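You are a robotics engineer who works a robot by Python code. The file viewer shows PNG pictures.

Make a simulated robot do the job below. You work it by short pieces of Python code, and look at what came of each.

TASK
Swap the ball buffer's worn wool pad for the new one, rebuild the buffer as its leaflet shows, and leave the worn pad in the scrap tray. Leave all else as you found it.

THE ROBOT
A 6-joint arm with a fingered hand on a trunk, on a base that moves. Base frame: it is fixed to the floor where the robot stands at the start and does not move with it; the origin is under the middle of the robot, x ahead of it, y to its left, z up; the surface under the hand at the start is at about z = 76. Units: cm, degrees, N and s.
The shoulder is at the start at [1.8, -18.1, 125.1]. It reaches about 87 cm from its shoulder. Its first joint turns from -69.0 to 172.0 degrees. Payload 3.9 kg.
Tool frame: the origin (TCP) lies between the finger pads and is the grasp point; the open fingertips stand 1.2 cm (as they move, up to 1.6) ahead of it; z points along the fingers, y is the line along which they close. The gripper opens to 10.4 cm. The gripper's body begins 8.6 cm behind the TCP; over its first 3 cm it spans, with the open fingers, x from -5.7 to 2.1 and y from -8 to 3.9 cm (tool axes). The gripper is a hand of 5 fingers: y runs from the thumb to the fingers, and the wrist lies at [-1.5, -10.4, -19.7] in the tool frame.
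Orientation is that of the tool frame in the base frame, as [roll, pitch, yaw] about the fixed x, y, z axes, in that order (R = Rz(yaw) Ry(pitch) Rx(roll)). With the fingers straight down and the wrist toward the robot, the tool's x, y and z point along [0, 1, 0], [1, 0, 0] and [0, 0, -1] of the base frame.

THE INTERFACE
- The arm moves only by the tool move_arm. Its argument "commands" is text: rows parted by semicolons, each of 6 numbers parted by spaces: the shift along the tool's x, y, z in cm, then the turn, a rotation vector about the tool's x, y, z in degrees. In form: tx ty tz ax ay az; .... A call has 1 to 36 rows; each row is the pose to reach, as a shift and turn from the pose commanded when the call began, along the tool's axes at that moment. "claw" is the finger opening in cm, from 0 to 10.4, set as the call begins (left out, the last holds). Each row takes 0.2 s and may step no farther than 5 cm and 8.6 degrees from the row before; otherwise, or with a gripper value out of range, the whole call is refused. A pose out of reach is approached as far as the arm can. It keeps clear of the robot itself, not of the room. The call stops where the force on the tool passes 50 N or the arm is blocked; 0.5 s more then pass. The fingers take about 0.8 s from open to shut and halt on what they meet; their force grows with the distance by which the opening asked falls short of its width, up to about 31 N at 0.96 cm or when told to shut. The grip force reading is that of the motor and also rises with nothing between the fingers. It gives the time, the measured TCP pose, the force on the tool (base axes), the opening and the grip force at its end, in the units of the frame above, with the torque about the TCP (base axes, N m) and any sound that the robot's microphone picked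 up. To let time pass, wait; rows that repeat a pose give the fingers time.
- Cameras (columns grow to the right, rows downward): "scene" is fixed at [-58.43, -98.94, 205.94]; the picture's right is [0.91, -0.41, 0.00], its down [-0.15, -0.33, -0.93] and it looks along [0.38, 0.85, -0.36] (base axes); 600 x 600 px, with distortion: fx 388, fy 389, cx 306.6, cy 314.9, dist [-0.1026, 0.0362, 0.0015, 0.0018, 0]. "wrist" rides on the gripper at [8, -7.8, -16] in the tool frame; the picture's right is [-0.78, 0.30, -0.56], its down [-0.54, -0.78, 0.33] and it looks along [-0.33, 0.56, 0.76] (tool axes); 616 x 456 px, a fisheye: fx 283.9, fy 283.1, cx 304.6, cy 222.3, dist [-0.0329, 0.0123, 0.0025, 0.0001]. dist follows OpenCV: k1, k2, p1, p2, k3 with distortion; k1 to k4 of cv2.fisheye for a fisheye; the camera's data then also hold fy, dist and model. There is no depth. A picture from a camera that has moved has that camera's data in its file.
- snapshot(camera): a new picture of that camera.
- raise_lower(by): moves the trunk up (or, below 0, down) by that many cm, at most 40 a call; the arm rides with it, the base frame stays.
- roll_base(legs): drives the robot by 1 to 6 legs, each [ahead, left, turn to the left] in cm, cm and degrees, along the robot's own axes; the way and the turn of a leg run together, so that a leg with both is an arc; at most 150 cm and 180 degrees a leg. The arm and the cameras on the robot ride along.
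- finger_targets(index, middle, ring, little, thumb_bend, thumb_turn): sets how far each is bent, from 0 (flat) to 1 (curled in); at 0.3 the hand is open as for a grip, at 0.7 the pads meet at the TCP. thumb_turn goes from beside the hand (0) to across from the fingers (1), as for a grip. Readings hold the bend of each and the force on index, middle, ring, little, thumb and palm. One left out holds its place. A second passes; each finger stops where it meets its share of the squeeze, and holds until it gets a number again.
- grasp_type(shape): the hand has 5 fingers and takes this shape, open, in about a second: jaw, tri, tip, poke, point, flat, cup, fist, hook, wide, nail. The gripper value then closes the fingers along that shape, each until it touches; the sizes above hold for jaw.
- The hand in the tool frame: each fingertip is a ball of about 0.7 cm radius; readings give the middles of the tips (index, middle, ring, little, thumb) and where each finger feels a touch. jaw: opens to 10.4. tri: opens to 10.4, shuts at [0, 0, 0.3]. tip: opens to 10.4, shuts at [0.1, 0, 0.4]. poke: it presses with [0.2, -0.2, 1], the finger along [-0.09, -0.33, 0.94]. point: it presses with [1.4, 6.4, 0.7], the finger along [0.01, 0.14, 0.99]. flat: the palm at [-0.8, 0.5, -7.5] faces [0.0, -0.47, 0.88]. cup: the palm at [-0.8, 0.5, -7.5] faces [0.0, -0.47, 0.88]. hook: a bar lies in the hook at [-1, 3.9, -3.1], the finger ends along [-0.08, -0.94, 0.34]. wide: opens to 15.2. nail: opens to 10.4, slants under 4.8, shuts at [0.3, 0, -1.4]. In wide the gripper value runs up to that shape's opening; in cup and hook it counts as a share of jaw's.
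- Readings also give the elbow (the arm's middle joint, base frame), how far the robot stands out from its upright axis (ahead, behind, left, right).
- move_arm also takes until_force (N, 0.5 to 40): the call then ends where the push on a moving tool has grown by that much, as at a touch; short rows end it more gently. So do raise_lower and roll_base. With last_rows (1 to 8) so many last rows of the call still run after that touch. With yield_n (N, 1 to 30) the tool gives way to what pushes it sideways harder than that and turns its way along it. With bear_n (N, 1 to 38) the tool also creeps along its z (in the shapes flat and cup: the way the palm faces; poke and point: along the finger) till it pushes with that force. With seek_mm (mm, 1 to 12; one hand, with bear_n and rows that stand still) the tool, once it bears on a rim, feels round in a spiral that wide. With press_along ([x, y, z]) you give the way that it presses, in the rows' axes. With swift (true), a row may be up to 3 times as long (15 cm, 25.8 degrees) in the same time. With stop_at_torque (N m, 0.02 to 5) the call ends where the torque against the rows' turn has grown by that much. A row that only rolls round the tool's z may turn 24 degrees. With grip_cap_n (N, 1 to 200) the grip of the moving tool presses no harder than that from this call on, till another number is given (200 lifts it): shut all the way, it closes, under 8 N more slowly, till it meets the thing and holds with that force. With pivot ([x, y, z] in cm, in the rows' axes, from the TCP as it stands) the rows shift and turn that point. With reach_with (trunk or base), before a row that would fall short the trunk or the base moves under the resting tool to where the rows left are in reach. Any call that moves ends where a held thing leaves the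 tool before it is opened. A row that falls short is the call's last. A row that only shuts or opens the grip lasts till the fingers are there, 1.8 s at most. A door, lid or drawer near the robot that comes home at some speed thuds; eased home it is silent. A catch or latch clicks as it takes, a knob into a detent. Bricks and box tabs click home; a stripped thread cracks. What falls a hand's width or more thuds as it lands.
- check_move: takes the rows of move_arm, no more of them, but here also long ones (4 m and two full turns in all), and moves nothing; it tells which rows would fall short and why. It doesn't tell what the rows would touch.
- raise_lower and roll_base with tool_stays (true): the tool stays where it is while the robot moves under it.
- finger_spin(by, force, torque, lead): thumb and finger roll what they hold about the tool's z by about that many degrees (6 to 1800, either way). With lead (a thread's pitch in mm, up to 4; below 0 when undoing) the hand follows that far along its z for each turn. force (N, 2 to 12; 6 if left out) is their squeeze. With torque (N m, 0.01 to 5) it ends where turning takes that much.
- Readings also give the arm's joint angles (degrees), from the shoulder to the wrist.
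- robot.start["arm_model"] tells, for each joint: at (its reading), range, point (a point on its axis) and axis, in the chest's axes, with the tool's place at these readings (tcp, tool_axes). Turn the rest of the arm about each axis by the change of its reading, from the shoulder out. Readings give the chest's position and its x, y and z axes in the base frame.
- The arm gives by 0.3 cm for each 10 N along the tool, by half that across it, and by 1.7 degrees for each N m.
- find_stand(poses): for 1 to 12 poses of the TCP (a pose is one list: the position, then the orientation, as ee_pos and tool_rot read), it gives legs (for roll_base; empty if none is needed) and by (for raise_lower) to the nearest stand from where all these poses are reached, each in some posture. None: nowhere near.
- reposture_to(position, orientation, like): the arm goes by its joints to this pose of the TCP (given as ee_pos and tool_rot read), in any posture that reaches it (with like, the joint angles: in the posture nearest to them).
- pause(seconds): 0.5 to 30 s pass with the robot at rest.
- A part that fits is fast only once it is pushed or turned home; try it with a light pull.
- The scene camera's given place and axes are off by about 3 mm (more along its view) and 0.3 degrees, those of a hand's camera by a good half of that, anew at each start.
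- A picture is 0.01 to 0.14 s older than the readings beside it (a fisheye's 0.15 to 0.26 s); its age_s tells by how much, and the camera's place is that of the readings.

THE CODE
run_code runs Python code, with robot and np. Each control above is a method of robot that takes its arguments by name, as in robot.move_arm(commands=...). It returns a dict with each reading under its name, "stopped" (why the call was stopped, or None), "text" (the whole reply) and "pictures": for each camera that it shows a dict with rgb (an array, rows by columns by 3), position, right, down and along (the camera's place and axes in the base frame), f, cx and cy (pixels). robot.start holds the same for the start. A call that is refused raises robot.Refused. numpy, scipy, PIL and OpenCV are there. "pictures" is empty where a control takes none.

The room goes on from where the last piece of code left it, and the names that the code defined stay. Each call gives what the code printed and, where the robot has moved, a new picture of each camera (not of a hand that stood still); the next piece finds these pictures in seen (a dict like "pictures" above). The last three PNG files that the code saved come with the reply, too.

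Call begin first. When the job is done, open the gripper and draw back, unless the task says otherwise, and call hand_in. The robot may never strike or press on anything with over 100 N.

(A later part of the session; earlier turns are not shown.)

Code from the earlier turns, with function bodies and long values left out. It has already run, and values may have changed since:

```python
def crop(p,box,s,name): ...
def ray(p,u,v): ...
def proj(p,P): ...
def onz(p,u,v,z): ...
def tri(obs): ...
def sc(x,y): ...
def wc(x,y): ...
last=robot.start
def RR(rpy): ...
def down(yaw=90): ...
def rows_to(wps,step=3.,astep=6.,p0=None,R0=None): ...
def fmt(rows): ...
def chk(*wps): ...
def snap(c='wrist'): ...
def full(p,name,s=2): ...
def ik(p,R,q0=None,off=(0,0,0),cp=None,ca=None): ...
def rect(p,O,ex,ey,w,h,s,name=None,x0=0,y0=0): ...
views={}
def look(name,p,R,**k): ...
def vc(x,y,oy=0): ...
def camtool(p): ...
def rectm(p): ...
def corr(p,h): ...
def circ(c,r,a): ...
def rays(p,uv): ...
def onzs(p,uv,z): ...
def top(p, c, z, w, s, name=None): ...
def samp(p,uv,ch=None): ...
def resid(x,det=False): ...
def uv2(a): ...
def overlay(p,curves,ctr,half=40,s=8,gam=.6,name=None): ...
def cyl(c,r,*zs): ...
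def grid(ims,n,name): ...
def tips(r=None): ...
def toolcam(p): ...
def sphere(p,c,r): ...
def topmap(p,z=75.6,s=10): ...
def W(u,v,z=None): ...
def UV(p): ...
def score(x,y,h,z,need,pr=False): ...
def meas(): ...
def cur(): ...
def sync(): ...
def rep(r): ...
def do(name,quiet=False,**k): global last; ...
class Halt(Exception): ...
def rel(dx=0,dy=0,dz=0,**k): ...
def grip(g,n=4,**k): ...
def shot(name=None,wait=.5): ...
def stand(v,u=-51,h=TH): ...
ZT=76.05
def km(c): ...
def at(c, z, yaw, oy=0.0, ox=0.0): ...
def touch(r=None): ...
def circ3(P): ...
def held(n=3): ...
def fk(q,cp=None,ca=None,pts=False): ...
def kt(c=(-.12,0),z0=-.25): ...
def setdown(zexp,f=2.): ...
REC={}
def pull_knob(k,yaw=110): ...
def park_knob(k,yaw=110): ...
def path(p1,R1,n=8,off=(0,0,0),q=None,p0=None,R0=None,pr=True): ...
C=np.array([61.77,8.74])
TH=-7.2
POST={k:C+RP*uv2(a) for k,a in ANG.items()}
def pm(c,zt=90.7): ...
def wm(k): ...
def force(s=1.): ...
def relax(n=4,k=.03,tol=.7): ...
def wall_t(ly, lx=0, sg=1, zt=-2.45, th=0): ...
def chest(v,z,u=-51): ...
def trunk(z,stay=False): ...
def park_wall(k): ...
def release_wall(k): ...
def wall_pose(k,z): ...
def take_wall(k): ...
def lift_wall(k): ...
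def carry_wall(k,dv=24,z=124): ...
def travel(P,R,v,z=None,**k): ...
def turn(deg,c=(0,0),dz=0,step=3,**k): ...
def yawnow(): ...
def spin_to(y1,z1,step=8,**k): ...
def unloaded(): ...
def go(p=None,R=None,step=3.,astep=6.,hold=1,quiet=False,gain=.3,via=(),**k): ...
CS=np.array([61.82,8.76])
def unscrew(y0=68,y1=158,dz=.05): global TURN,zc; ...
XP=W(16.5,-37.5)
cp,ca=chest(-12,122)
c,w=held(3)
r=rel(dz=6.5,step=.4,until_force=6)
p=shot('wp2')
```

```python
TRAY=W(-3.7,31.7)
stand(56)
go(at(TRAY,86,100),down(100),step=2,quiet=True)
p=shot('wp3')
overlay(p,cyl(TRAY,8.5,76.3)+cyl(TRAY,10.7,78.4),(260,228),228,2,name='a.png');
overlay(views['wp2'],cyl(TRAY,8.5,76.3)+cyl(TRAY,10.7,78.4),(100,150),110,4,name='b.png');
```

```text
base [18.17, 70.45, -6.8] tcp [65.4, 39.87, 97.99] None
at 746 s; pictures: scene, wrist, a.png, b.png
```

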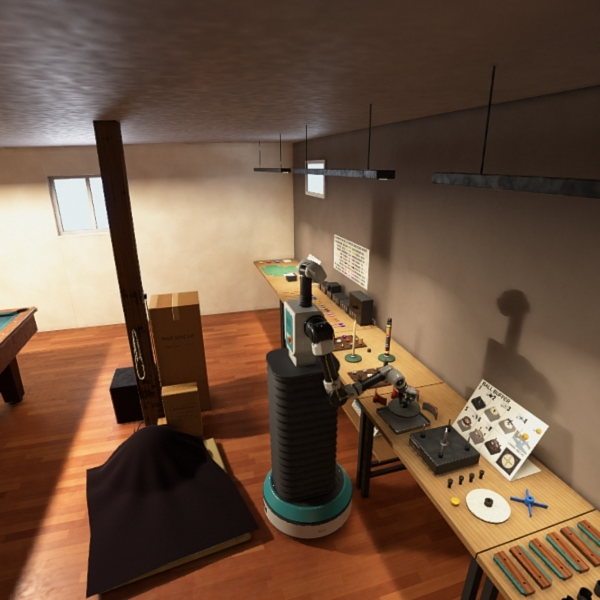

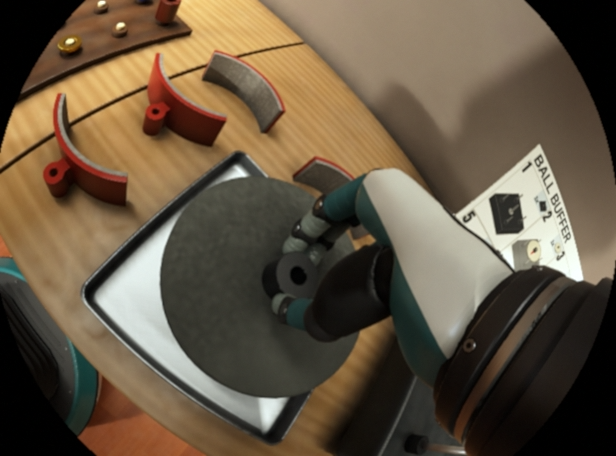

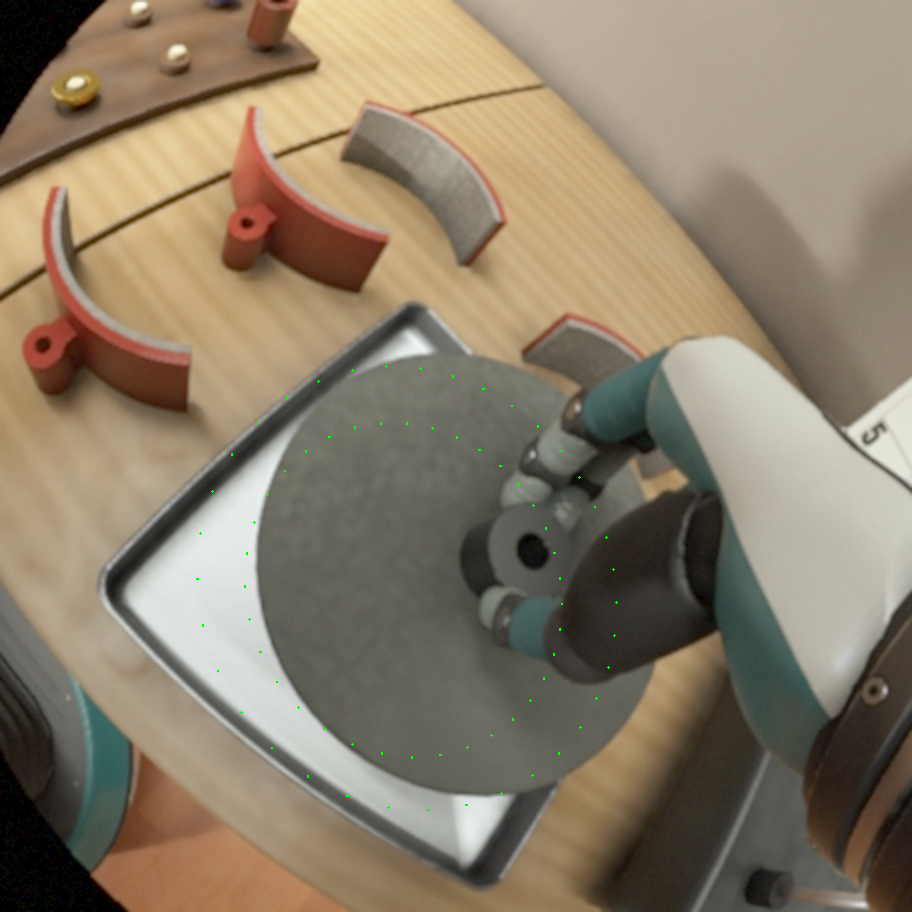

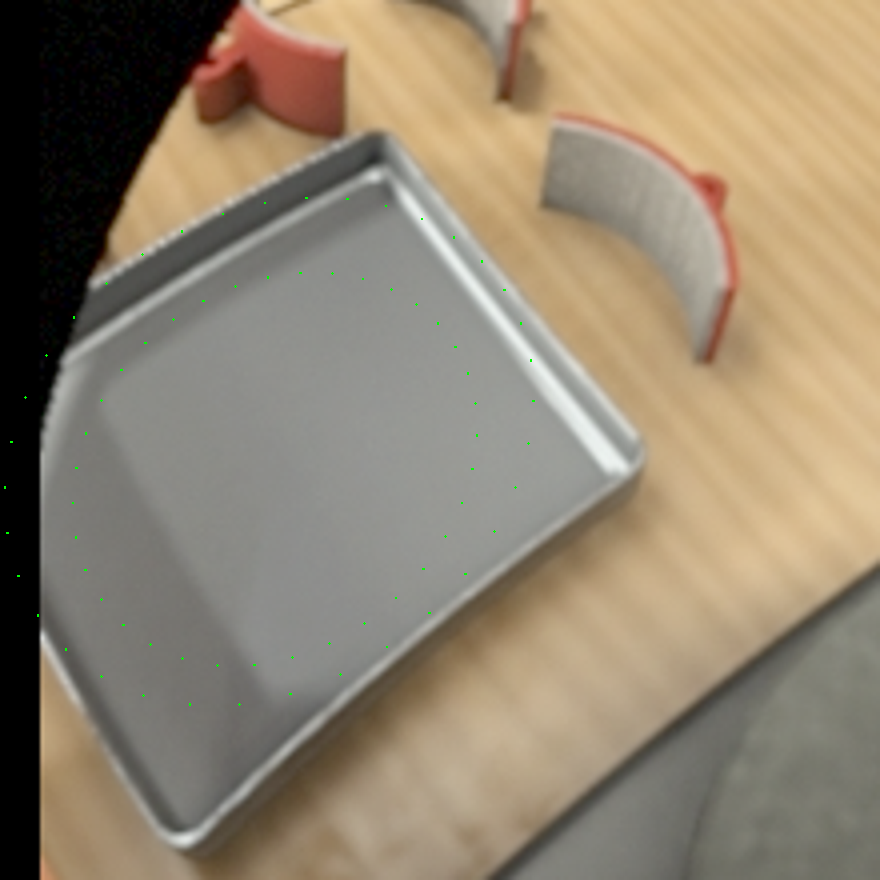

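```python
r=go(at(TRAY,80.6,100),down(100),step=.6,until_force=3);assert not r['stopped']
r=go(at(TRAY,78.7,100),down(100),step=.1,until_force=3,hold=0)
print(force())
assert last['ee_pos'][2]<80
grip(0,n=2,grip_cap_n=3,quiet=True);grip(5,n=3,quiet=True)
rel(dz=9,step=1.5,quiet=True)
p=shot('wp4')
```

```text
pos [62.0, 40.81, 80.52] rot [180.0, 0.0, 99.9] F [-0.3, 0.3, -1.6] T [0.04, 0.01, 0.04] gap 2.2 ff [9.9, 6.2, 0.0, 0.0, 15.2, 0.0] stop None
pos [62.06, 40.64, 79.54] rot [180.0, 0.0, 99.9] F [-0.1, -0.3, -1.4] T [0.03, -0.02, 0.04] gap 2.21 ff [9.9, 6.7, 0.0, 0.1, 15.5, 0.0] stop stopped in row 14: the force on the tool changed by as much as was asked; the commanded pose now lies on the row's line, as far along as the tool got
   >> stopped in row 14: the force on the tool changed by as much as was asked; the commanded pose now lies on the row's line, as far along as the tool got
[ 0.21 -0.73 -0.56]
at 758 s; pictures: scene, wrist
```

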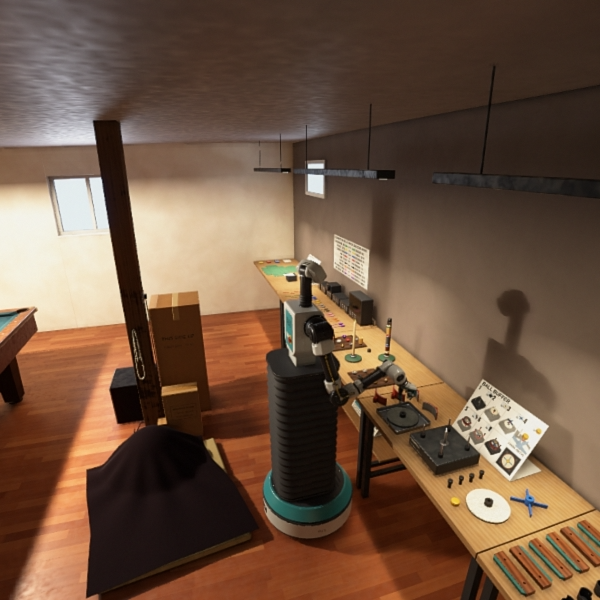

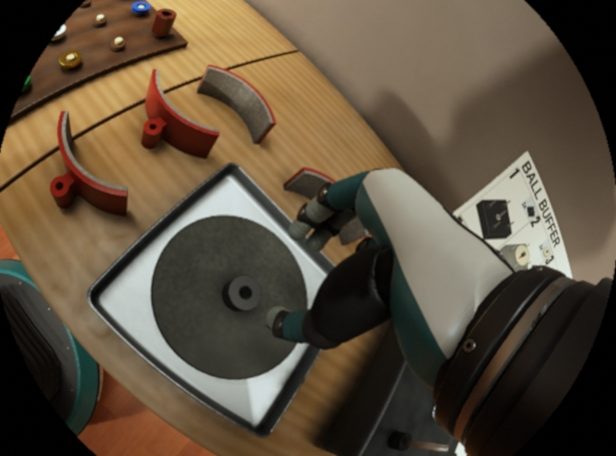

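```python
rel(dz=8,quiet=True)
stand(22)
go(at(CS,96,100),down(100),quiet=True)
p=shot('b0');overlay(p,cyl(C,.55,90.4)+cyl(C,.35,91.6)+sum([cyl(POST[k],.4,90.6)+cyl(POST[k],1.2,85) for k in POST],[]),np.r_[C,86],140,3.5,name='a.png')
stand(-9)
NP=np.array([57.05,-23.9])
go(at(NP,85,100),down(100),step=2,quiet=True)
p=shot('np0');overlay(p,cyl(NP,1.6,79.6,77.4)+cyl(NP,.6,79.6)+cyl(NP,8.5,77.4),np.r_[NP,78],110,4.5,name='b.png');
```

```text
base [13.44, 37.31, -6.9] tcp [57.75, 7.22, 96.58] None
base [9.95, 5.81, -6.8] tcp [58.53, -22.11, 95.97] None
at 769 s; pictures: scene, wrist, a.png, b.png
```

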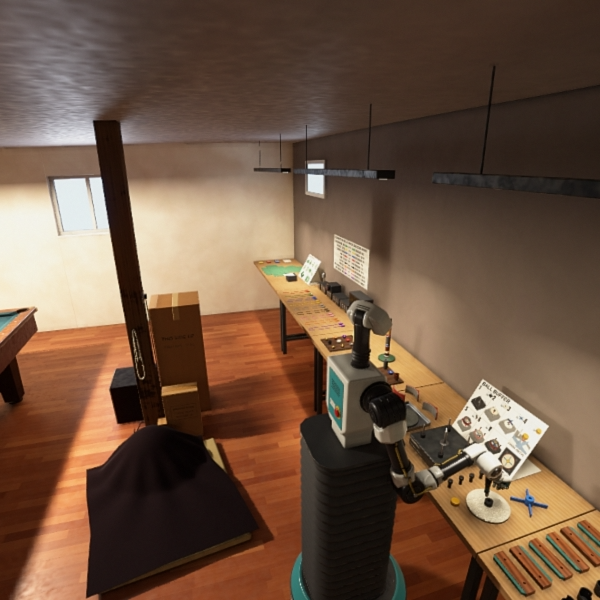

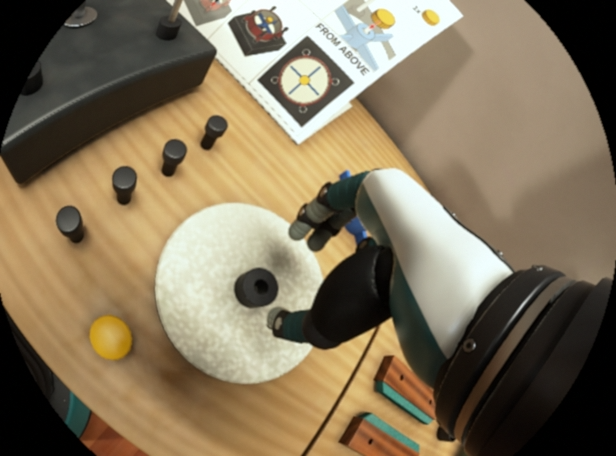

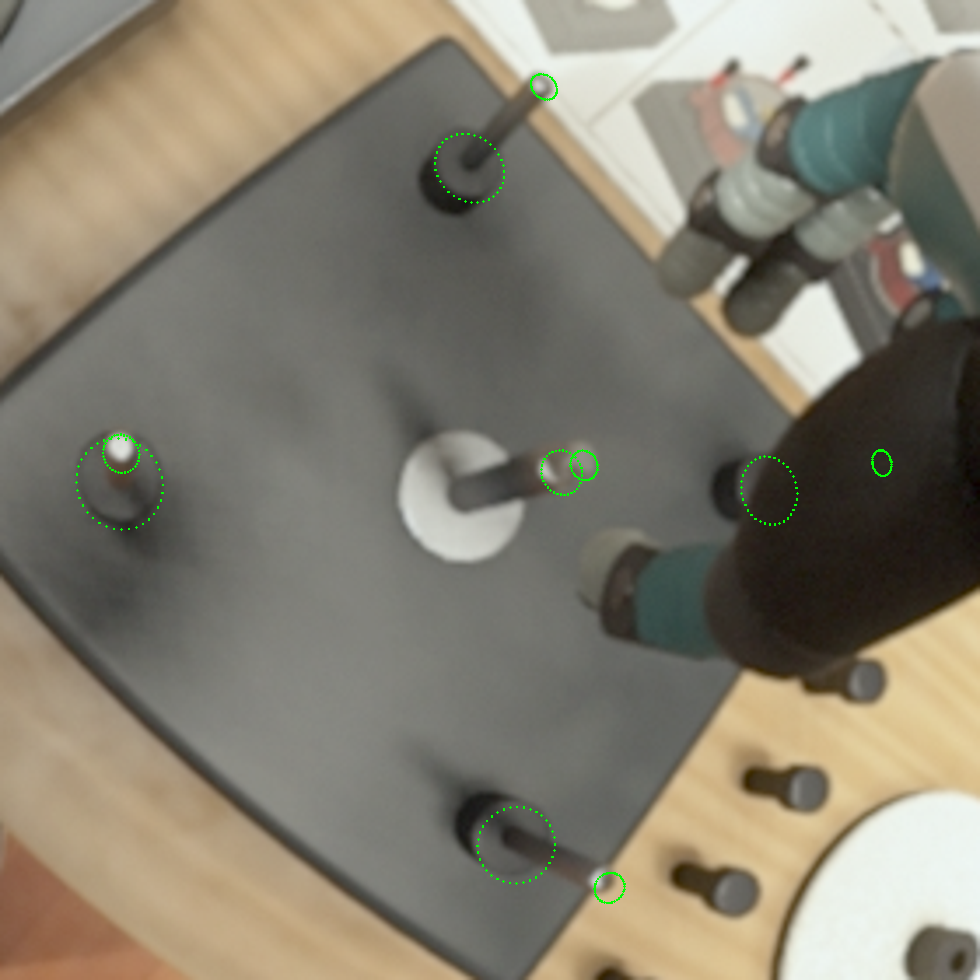

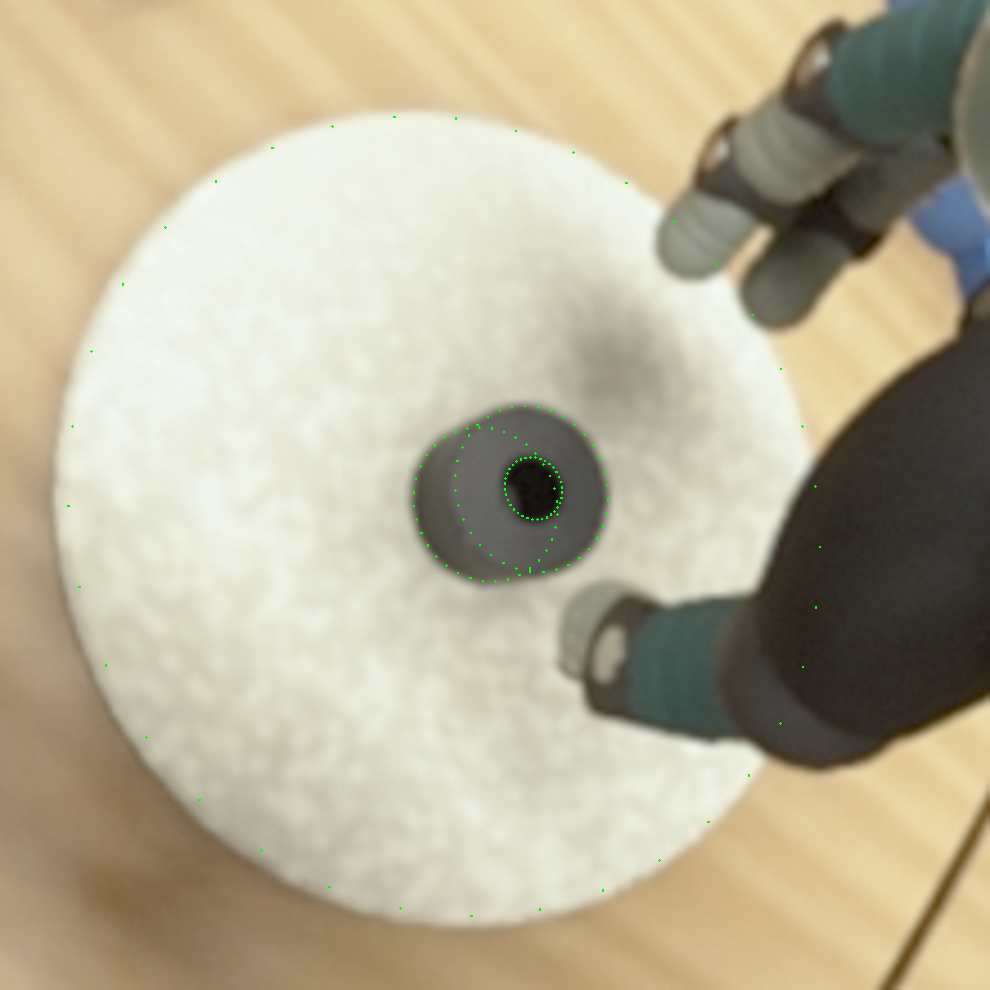

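```python
r=go(at(NP,79.15,100),down(100),step=.6,until_force=3);assert not r['stopped']
grip(0,n=6,grip_cap_n=16,quiet=True)
c,w=held(2)
r=rel(dz=3,step=.5);held(1)
rel(dz=15.5,step=1.5)
c,w=held(2)
p=shot('np1');tc=toolcam(p)
def padm(c,zt=-.45): return cyl(c,1.6,zt,zt+2.2)+cyl(c,.6,zt)+cyl(c,8.7,zt+2.2)
overlay(tc,padm(c),(265,285),120,4,name='a.png');
```

```text
pos [57.01, -23.78, 79.25] rot [180.0, 0.0, 100.0] F [0.0, -0.1, -0.4] T [0.04, 0.04, -0.01] gap 4.99 ff [0.1, 0.1, 0.0, 0.0, 0.1, 0.0] stop None
held: c [-0.11 -0.04] r 1.63 z [0.41 0.27 0.28] world [ 56.97 -23.94  78.9 ] F [-0.17  0.07 -0.07] ff [7.4, 6.8, 0.1, 0.0, 14.7, 0.0]
pos [57.09, -24.0, 82.35] rot [180.0, 0.0, 100.0] F [0.4, -0.7, -1.7] T [0.0, 0.01, -0.01] gap 2.45 ff [7.4, 7.0, 0.0, 0.0, 14.4, 0.0] stop None
held: c [-0.21 -0.06] r 1.64 z [0.47 0.26 0.23] world [ 57.08 -24.19  82.01] F [ 0.05  0.25 -1.51] ff [7.4, 7.0, 0.0, 0.1, 14.4, 0.1]
pos [57.08, -23.76, 97.74] rot [180.0, 0.0, 100.0] F [0.2, 0.7, -1.3] T [0.02, -0.01, -0.01] gap 2.45 ff [7.5, 7.2, 0.1, 0.0, 14.2, 0.1] stop None
held: c [-0.18  0.02] r 1.63 z [0.36 0.36 0.3 ] world [ 57.16 -23.92  97.38] F [-0.11  0.01 -1.81] ff [7.5, 7.3, 0.1, 0.0, 14.2, 0.0]
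at 781 s; pictures: scene, wrist, a.png
```

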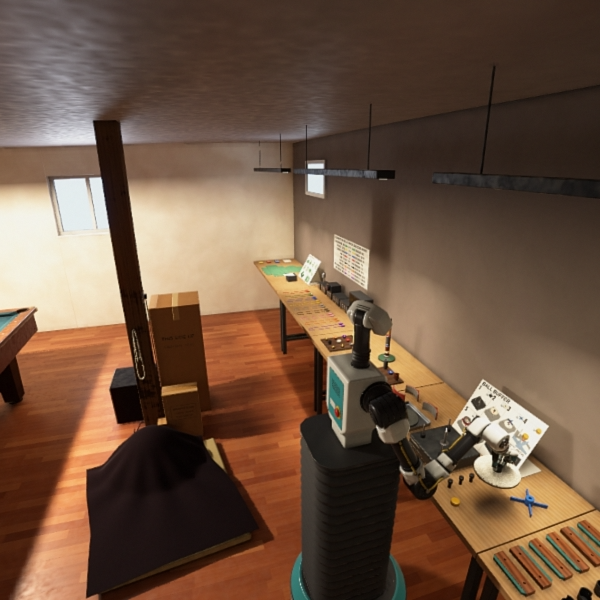

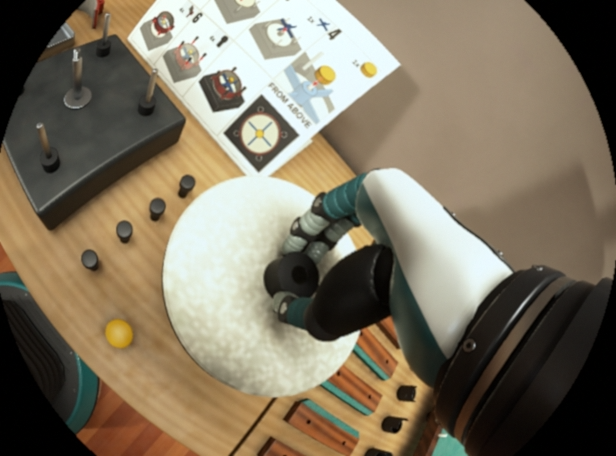

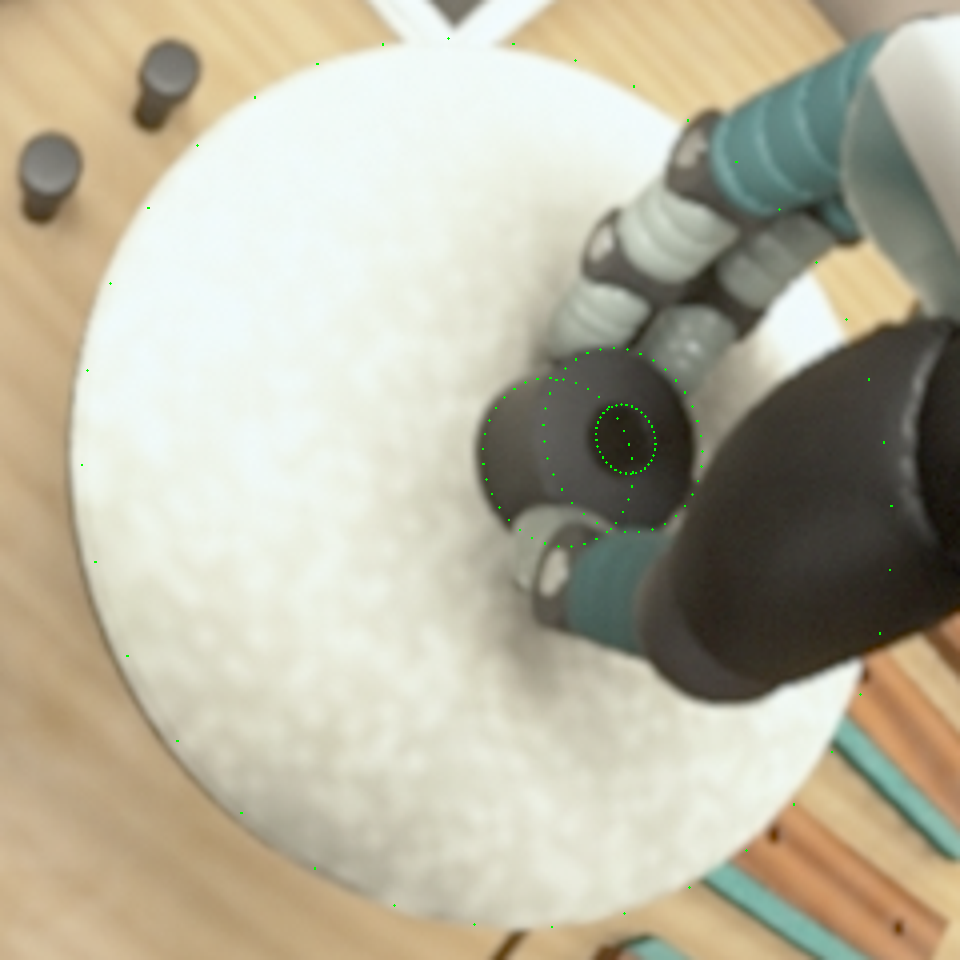

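```python
def settle(P,R,n=3):
    go(P,R,quiet=True)
    for i in range(n): go(P+[0,0,.3*((n-i+1)%2)],R,quiet=True,gain=.3)
stand(24)
c,w=held(3);cp_=(c+np.array([-.13,-.02]))/2
P=at(CS,96,100,cp_[1],cp_[0]);settle(P,down(100));rep(last)
r=go(np.r_[P[:2],92],down(100),step=.2,until_force=4,hold=0)
print(force())
```

```text
base [14.45, 38.96, -7.2] tcp [61.22, 9.36, 97.75] None
held: c [-0.16 -0.05] r 1.65 z [0.4  0.46 0.31] world [61.2   8.92 97.26] F [-0.    0.12 -1.85] ff [10.0, 7.7, 0.0, 0.0, 15.2, 0.0]
pos [61.74, 8.82, 96.04] rot [180.0, 0.0, 99.9] F [-0.4, 0.0, -1.8] T [-0.02, -0.01, 0.02] gap 2.28 ff [7.0, 7.7, 0.0, 0.1, 14.2, 0.0] stop None
pos [61.94, 8.96, 91.93] rot [180.0, 0.0, 99.9] F [-0.3, -0.1, -1.9] T [0.0, -0.01, -0.02] gap 2.36 ff [8.7, 8.2, 0.0, 0.0, 15.7, 0.0] stop None
[-0.07  0.07 -1.83]
at 795 s; pictures: scene, wrist
```

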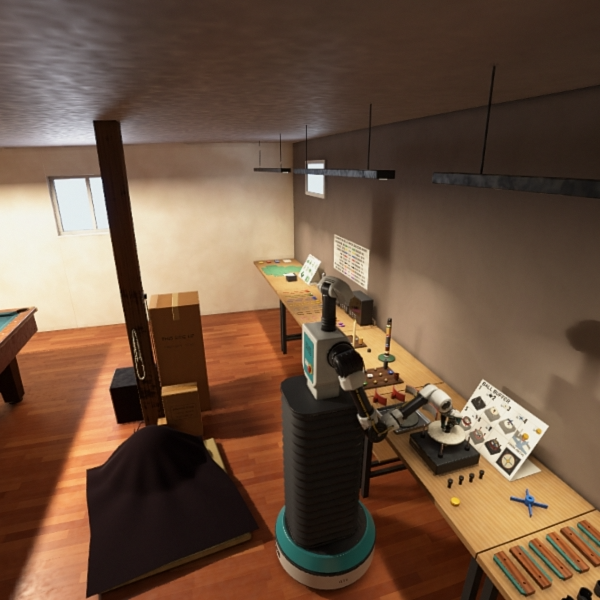

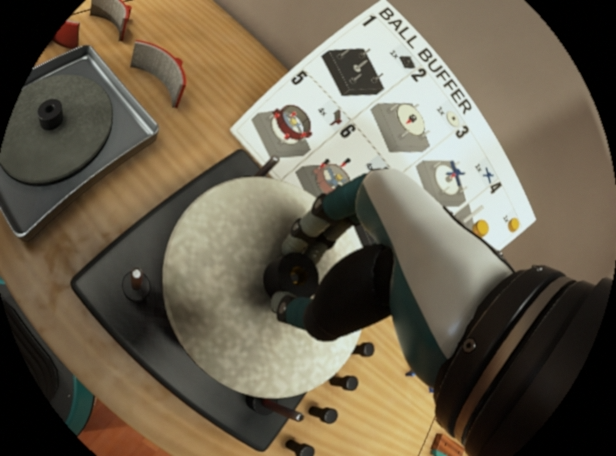

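```python
r=go(np.r_[cur()[0][:2],87.2],None,step=.3,until_force=4,hold=0);assert not r['stopped']
r=go(np.r_[cur()[0][:2],85.6],None,step=.08,until_force=8,hold=0)
print(force(),last['ee_pos'],touch())
p=shot('np2');overlay(p,cyl(CS,1.6,86.9,84.7)+cyl(CS,8.7,84.7),np.r_[CS,85],130,3.5,name='a.png');
```

```text
pos [61.91, 9.05, 87.16] rot [180.0, 0.0, 99.9] F [0.5, 0.0, -1.7] T [0.0, 0.0, -0.01] gap 2.36 ff [6.8, 8.3, 0.0, 0.1, 15.2, 0.1] stop None
pos [61.85, 8.9, 86.61] rot [180.0, 0.0, 99.9] F [0.2, -1.1, 0.3] T [0.03, -0.02, 0.01] gap 2.38 ff [7.0, 8.1, 0.1, 0.1, 15.3, 0.0] stop stopped in row 15: the force on the tool changed by as much as was asked; the commanded pose now lies on the row's line, as far along as the tool got
   >> stopped in row 15: the force on the tool changed by as much as was asked; the commanded pose now lies on the row's line, as far along as the tool got
[ 0.24 -0.83  0.31] [61.84, 8.91, 86.61] [[0.66, 1.23, 0.37], [-0.91, 1.52, 0.3], None, None, [0.08, -1.67, 0.36]]
at 804 s; pictures: scene, wrist, a.png
```

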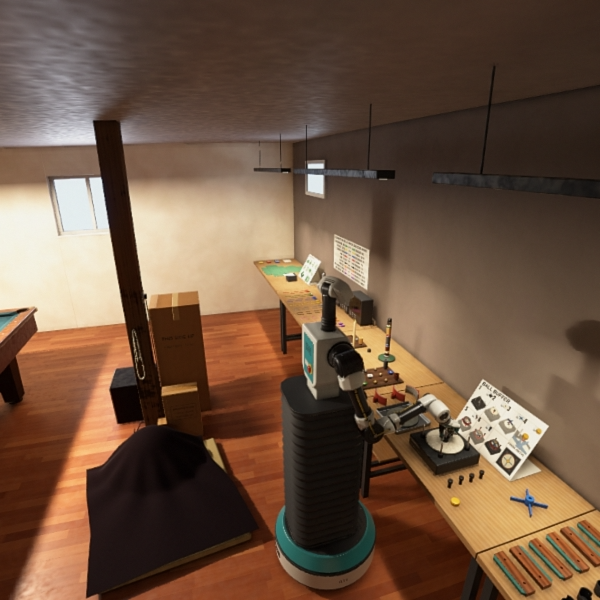

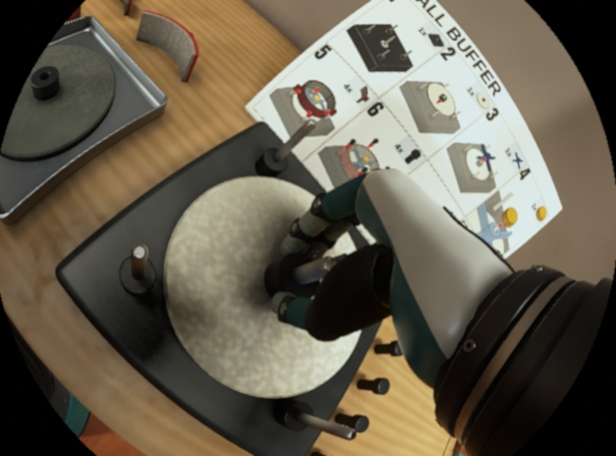

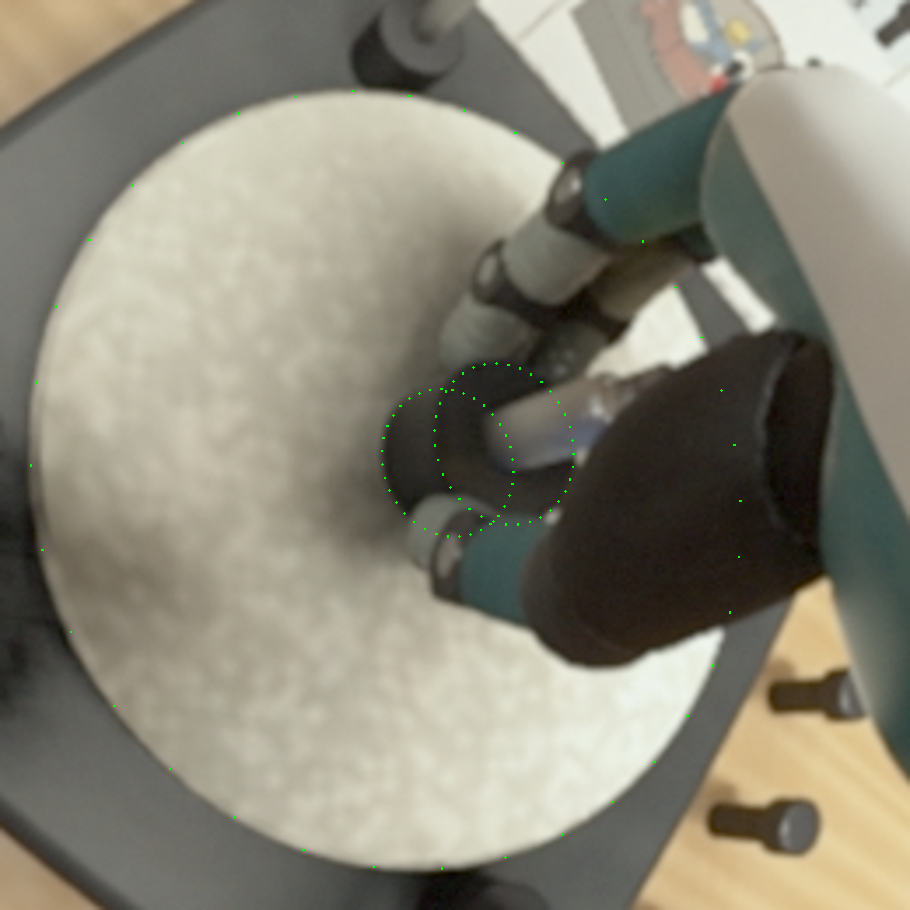

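```python
grip(0,n=2,grip_cap_n=3,quiet=True);grip(5,n=3,quiet=True)
rel(dz=11,step=1,quiet=True,until_force=4);assert not last['stopped']
p=shot('np3')
go(at(CS,97.5,85),down(85),quiet=True)
stand(-12);trunk(122)
XP=REC['cross']['park']+[.05,.05]
go(at(XP,84.5,85),down(85),step=2,quiet=True)
p=shot('x5')
def crossm(c,z0,a0): 
    o=cyl(c,1.6,z0+3.6)+cyl(c,.6,z0+3.6)
    for i in range(4): o.append(np.array([np.r_[c+r*uv2(a0+90*i),z0+2.3] for r in np.arange(2,7.1,.5)]))
    return o
overlay(p,crossm(XP,ZT,40),np.r_[XP,78],90,5,name='a.png');
```

```text
base [9.77, 3.15, -6.9] tcp [57.33, -27.12, 97.32] None
at 821 s; pictures: scene, wrist, a.png
```

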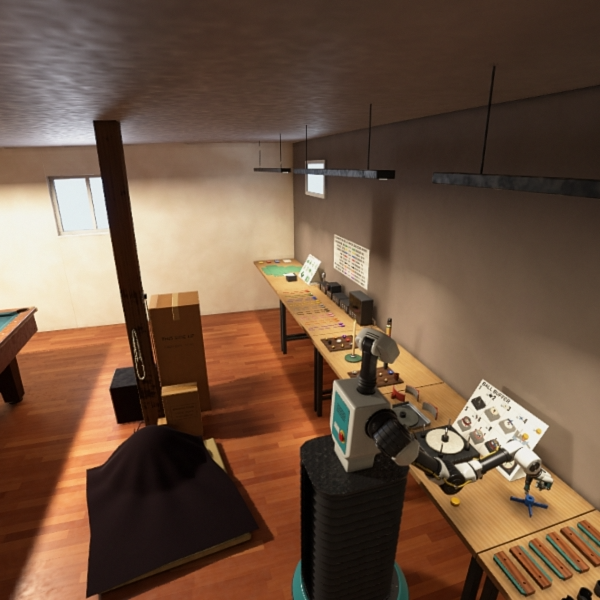

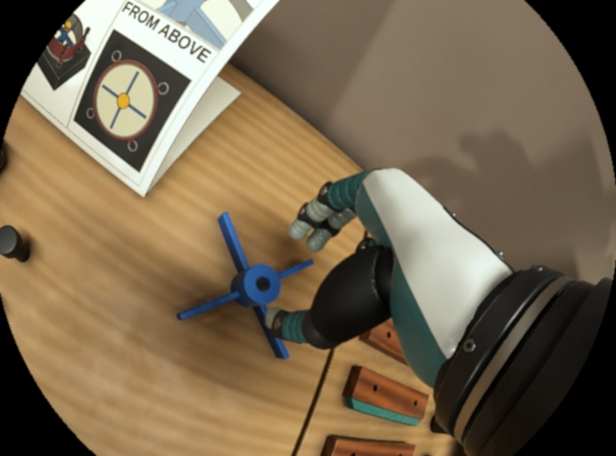

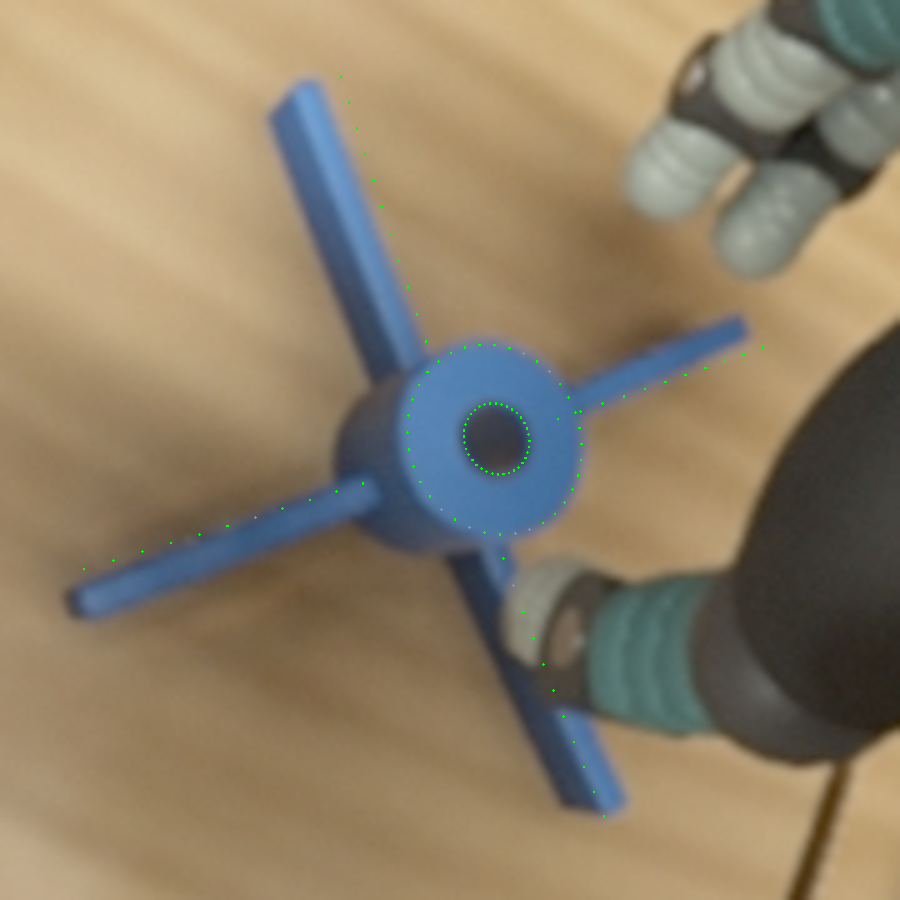

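```python
r=go(at(XP,79.25,88.5),down(88.5),step=.6,until_force=3);assert not r['stopped']
grip(0,n=6,grip_cap_n=12,quiet=True)
held(1)
rel(dz=3,step=.6,quiet=True);rel(dz=6,step=1.5,quiet=True)
c,w=held(3)
p=shot('x6');tc=toolcam(p)
def crosst(c,a0=45,z0=3.2):
    o=cyl(c,1.6,z0-3.6,z0)+cyl(c,.6,z0-3.6)
    for i in range(4): o.append(np.array([np.r_[c+r*uv2(a0+90*i),z0-2.2] for r in np.arange(2,7.1,.25)]))
    return o
overlay(tc,crosst(c),(275,278),95,5,name='a.png');
```

```text
pos [73.36, -30.76, 79.07] rot [-180.0, 0.0, 88.4] F [-0.4, 0.8, 0.6] T [-0.02, -0.02, 0.0] gap 5.01 ff [0.1, 0.0, 0.1, 0.0, 0.0, 0.0] stop None
held: c [-0.1  -0.13] r 1.71 z [0.32 0.43 0.25] world [ 73.2  -30.82  78.72] F [-0.16  0.44  0.18] ff [3.4, 5.4, 0.1, 0.0, 8.9, 0.1]
held: c [-0.05 -0.07] r 1.63 z [0.37 0.4  0.27] world [ 73.18 -30.69  87.59] F [ 0.08 -0.22 -0.86] ff [6.5, 6.9, 0.1, 0.0, 12.5, 0.1]
at 832 s; pictures: scene, wrist, a.png
```

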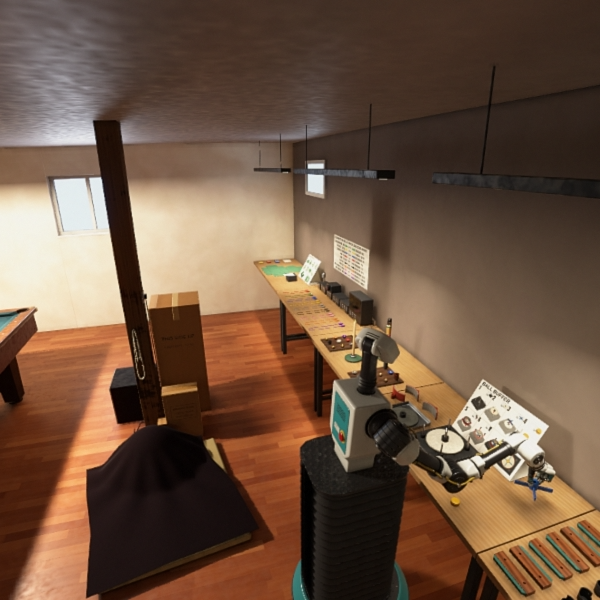

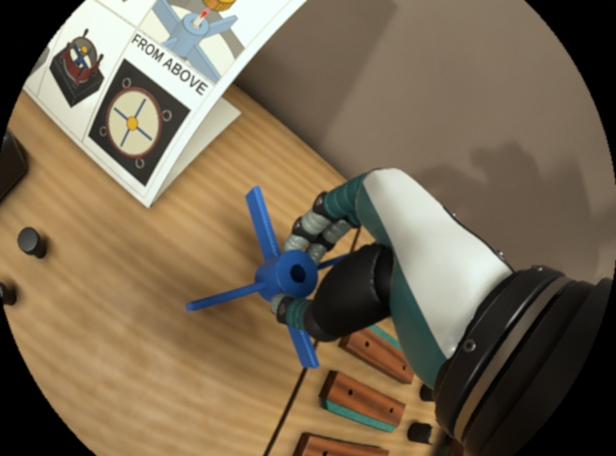

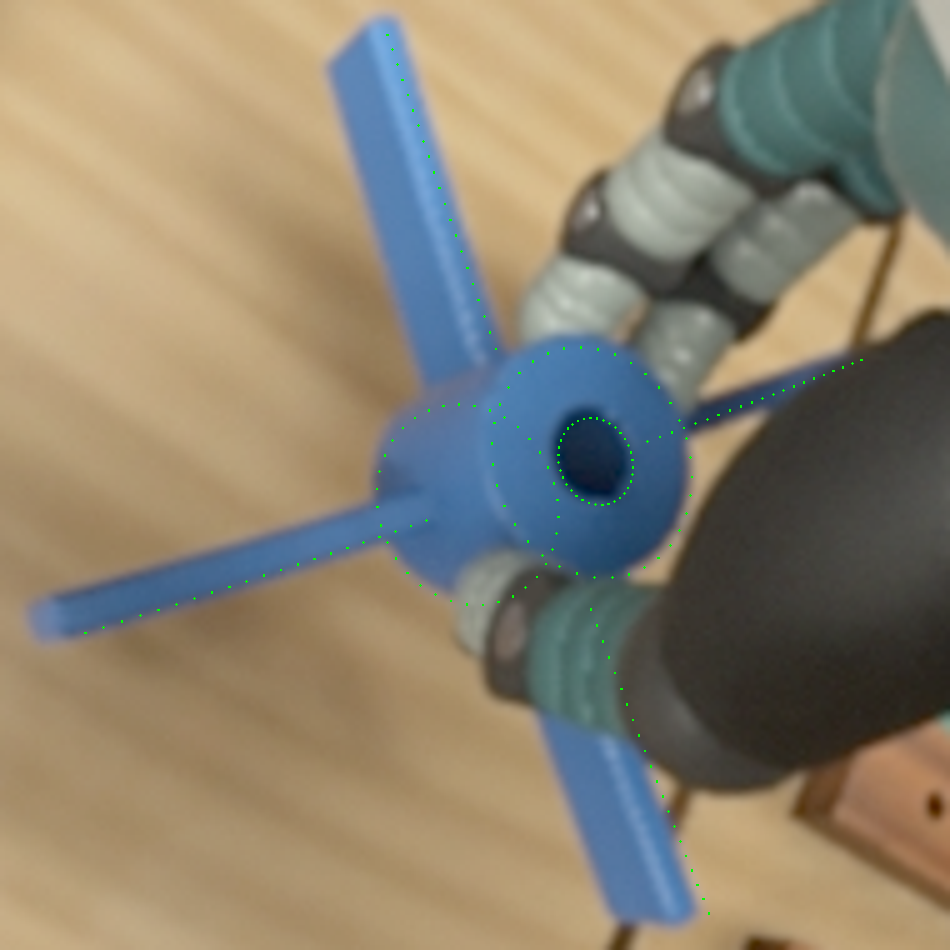

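```python
go(W(0,-36,89),down(100),step=2,quiet=True)
trunk(131)
stand(24)
go(at(CS,97,127.8),down(127.8),astep=4,quiet=True)
c,w=held(3);c=c+[0.02,.03]
P=at(CS,96,127.8,c[1],c[0]);settle(P,down(127.8));rep(last)
r=go(np.r_[P[:2],90.8],down(127.8),step=.2,until_force=4,hold=0)
print(force())
```

```text
base [14.18, 39.43, -7.0] tcp [61.81, 9.52, 98.17] None
held: c [-0.08 -0.05] r 1.60 z [0.39 0.42 0.29] world [61.93  8.77 96.75] F [ 0.17 -0.24 -0.6 ] ff [5.3, 6.8, 0.0, 0.1, 11.7, 0.0]
pos [61.74, 8.99, 96.05] rot [179.9, -0.2, 128.1] F [1.0, -0.4, -0.5] T [0.03, -0.02, -0.02] gap 2.36 ff [4.4, 5.8, 0.0, 0.0, 9.1, 0.1] stop None
pos [61.89, 8.82, 90.87] rot [-179.6, -0.1, 127.5] F [0.4, 1.2, -0.4] T [0.01, -0.02, 0.02] gap 2.37 ff [4.7, 5.3, 0.0, 0.1, 8.9, 0.0] stop None
[ 0.05  0.74 -0.66]
at 852 s; pictures: scene, wrist
```

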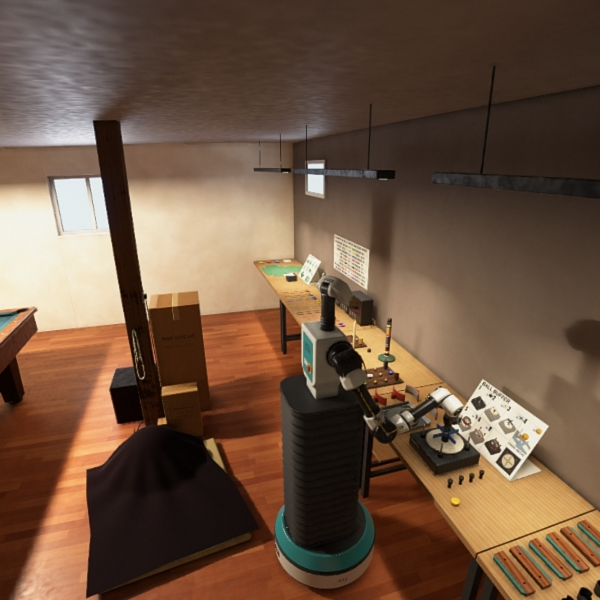

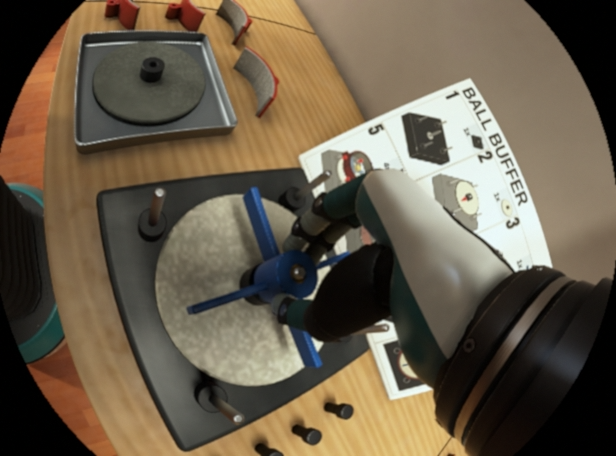

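```python
r=go(np.r_[cur()[0][:2],89.3],None,step=.08,until_force=6,hold=0)
print(force(),last['ee_pos'],touch())
assert last['ee_pos'][2]<90.4
grip(0,n=2,grip_cap_n=3,quiet=True);grip(5,n=3,quiet=True)
rel(dz=6,step=1,quiet=True)
go(at(CS,96,110),down(110),quiet=True)
p=shot('x7');overlay(p,crossm(CS,86.9,TH),np.r_[CS,88],90,5,name='a.png');
stand(-1)
CP=REC['cap']['park']+[.03,.08]
go(at(W(-8,-27),88,100),down(100),step=2,quiet=True,claw=5.4)
go(at(CP,82,100),down(100),step=1.5,quiet=True)
p=shot('cap8');overlay(p,cyl(CP,1.7,ZT,ZT+1.7),np.r_[CP,77],50,8,name='b.png');
```

```text
pos [61.82, 8.89, 89.88] rot [-180.0, 0.1, 127.7] F [-0.1, 0.4, 0.7] T [0.0, 0.01, 0.0] gap 2.44 ff [7.0, 7.3, 0.0, 0.1, 12.3, 0.0] stop stopped in row 19: the force on the tool changed by as much as was asked; the commanded pose now lies on the row's line, as far along as the tool got
   >> stopped in row 19: the force on the tool changed by as much as was asked; the commanded pose now lies on the row's line, as far along as the tool got
[0.56 0.52 1.56] [61.82, 8.87, 89.87] [[0.69, 1.51, 0.43], [-0.61, 1.33, 0.39], None, None, [-0.06, -1.77, 0.3]]
base [11.33, 14.03, -6.8] tcp [58.87, -16.22, 96.03] None
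at 870 s; pictures: scene, wrist, a.png, b.png
```

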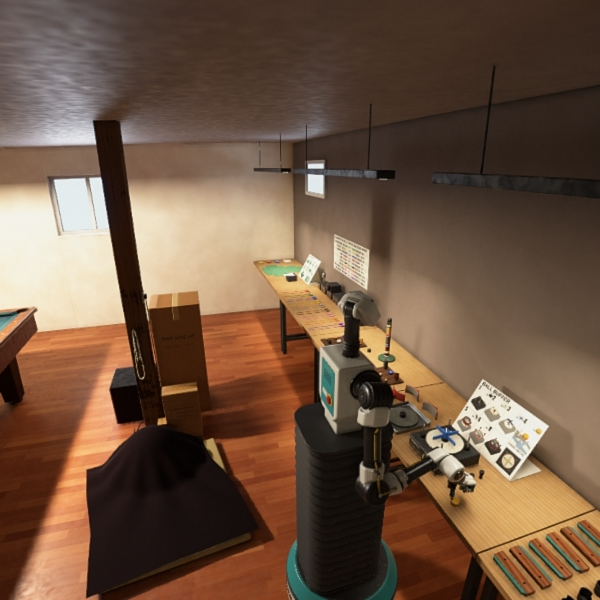

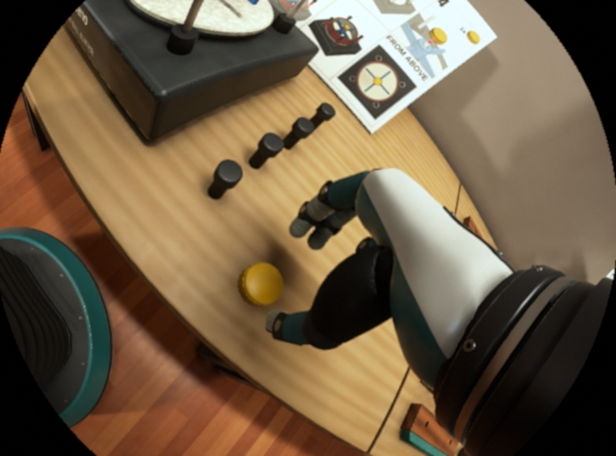

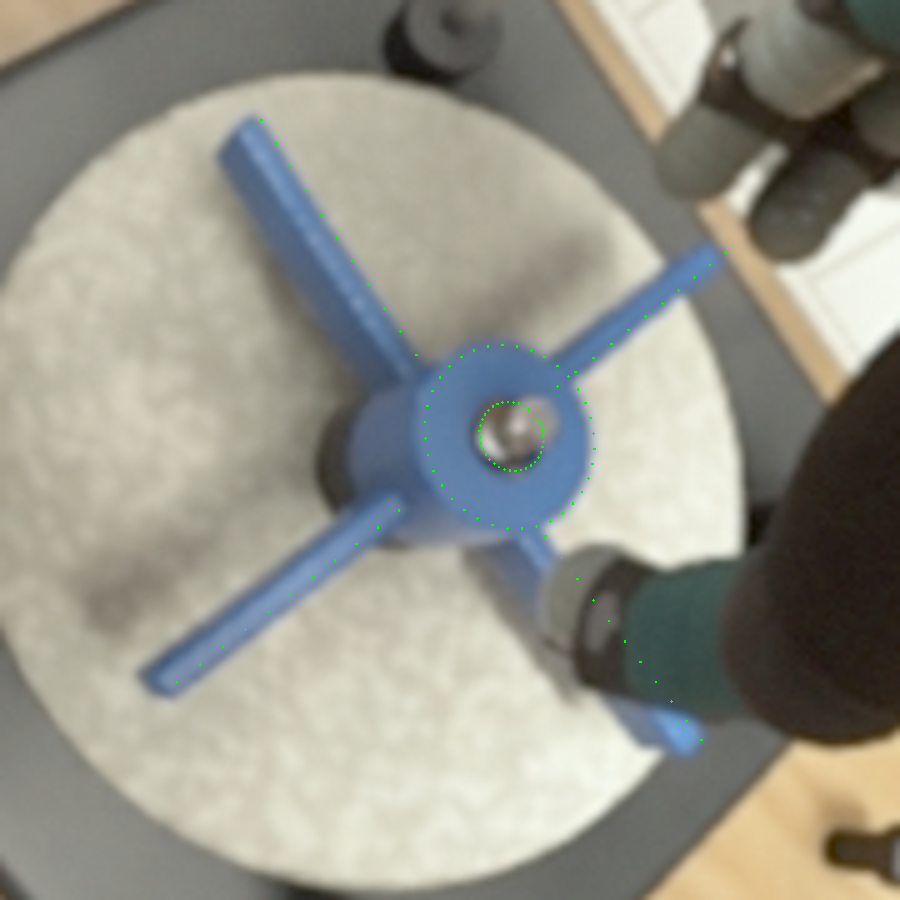

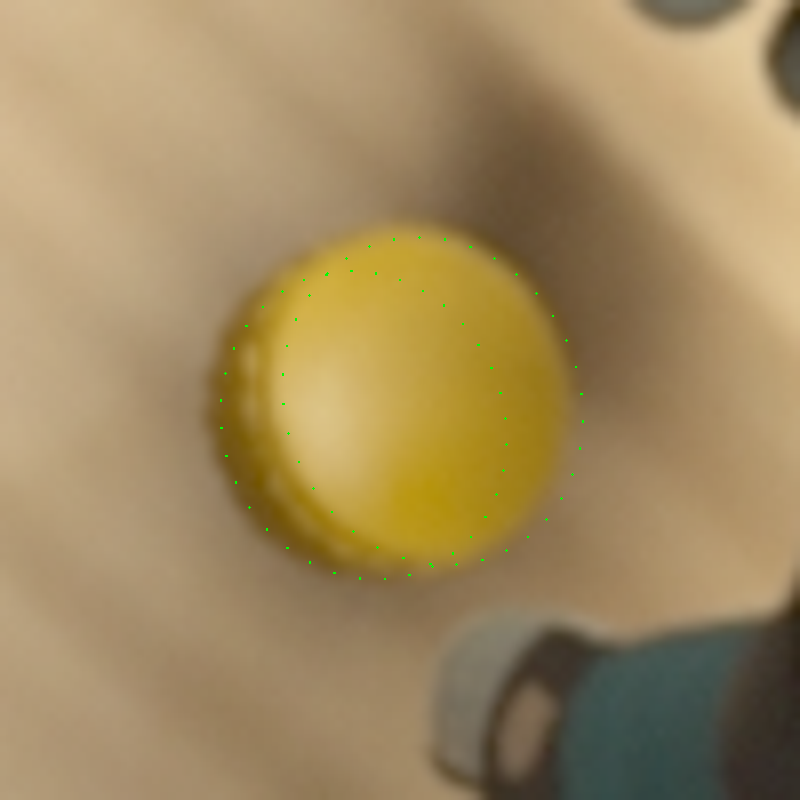

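```python
r=go(at(CP+[0,.1],77.4,100),down(100),step=.4,until_force=3);assert not r['stopped']
grip(0,n=6,grip_cap_n=12,quiet=True)
held(1);zg=cur()[0][2]
rel(dz=3,step=.6,quiet=True)
go(W(-8,-27,88),down(100),step=2,quiet=True);go(W(-2,-26,96.5),down(110),step=2,quiet=True)
stand(24)
go(at(CS,95.5,158),down(158),astep=5,quiet=True)
c,w=held(4)
p=shot('cap9');overlay(toolcam(p),cyl(c,1.7,zg-ZT,zg-ZT-1.7),(280,278),45,9,name='a.png');print(zg)
```

```text
pos [46.02, -16.59, 77.42] rot [-179.9, -0.1, 100.2] F [-0.8, -0.6, -0.4] T [0.02, 0.05, 0.03] gap 5.4 ff [0.1, 0.1, 0.1, 0.1, 0.0, 0.1] stop None
held: c [ 0.1 -0. ] r 1.70 z [0.42 0.3  0.26] world [ 45.97 -16.47  77.05] F [-0.26  0.16 -0.08] ff [5.2, 5.3, 0.0, 0.1, 11.1, 0.1]
base [14.16, 38.9, -6.8] tcp [59.38, 8.15, 96.54] None
held: c [ 0.04 -0.08] r 1.71 z [0.39 0.32 0.31] world [61.81  8.57 95.18] F [ 0.02  0.01 -0.24] ff [6.5, 5.6, 0.1, 0.0, 11.4, 0.0]
77.406
at 889 s; pictures: scene, wrist, a.png
```

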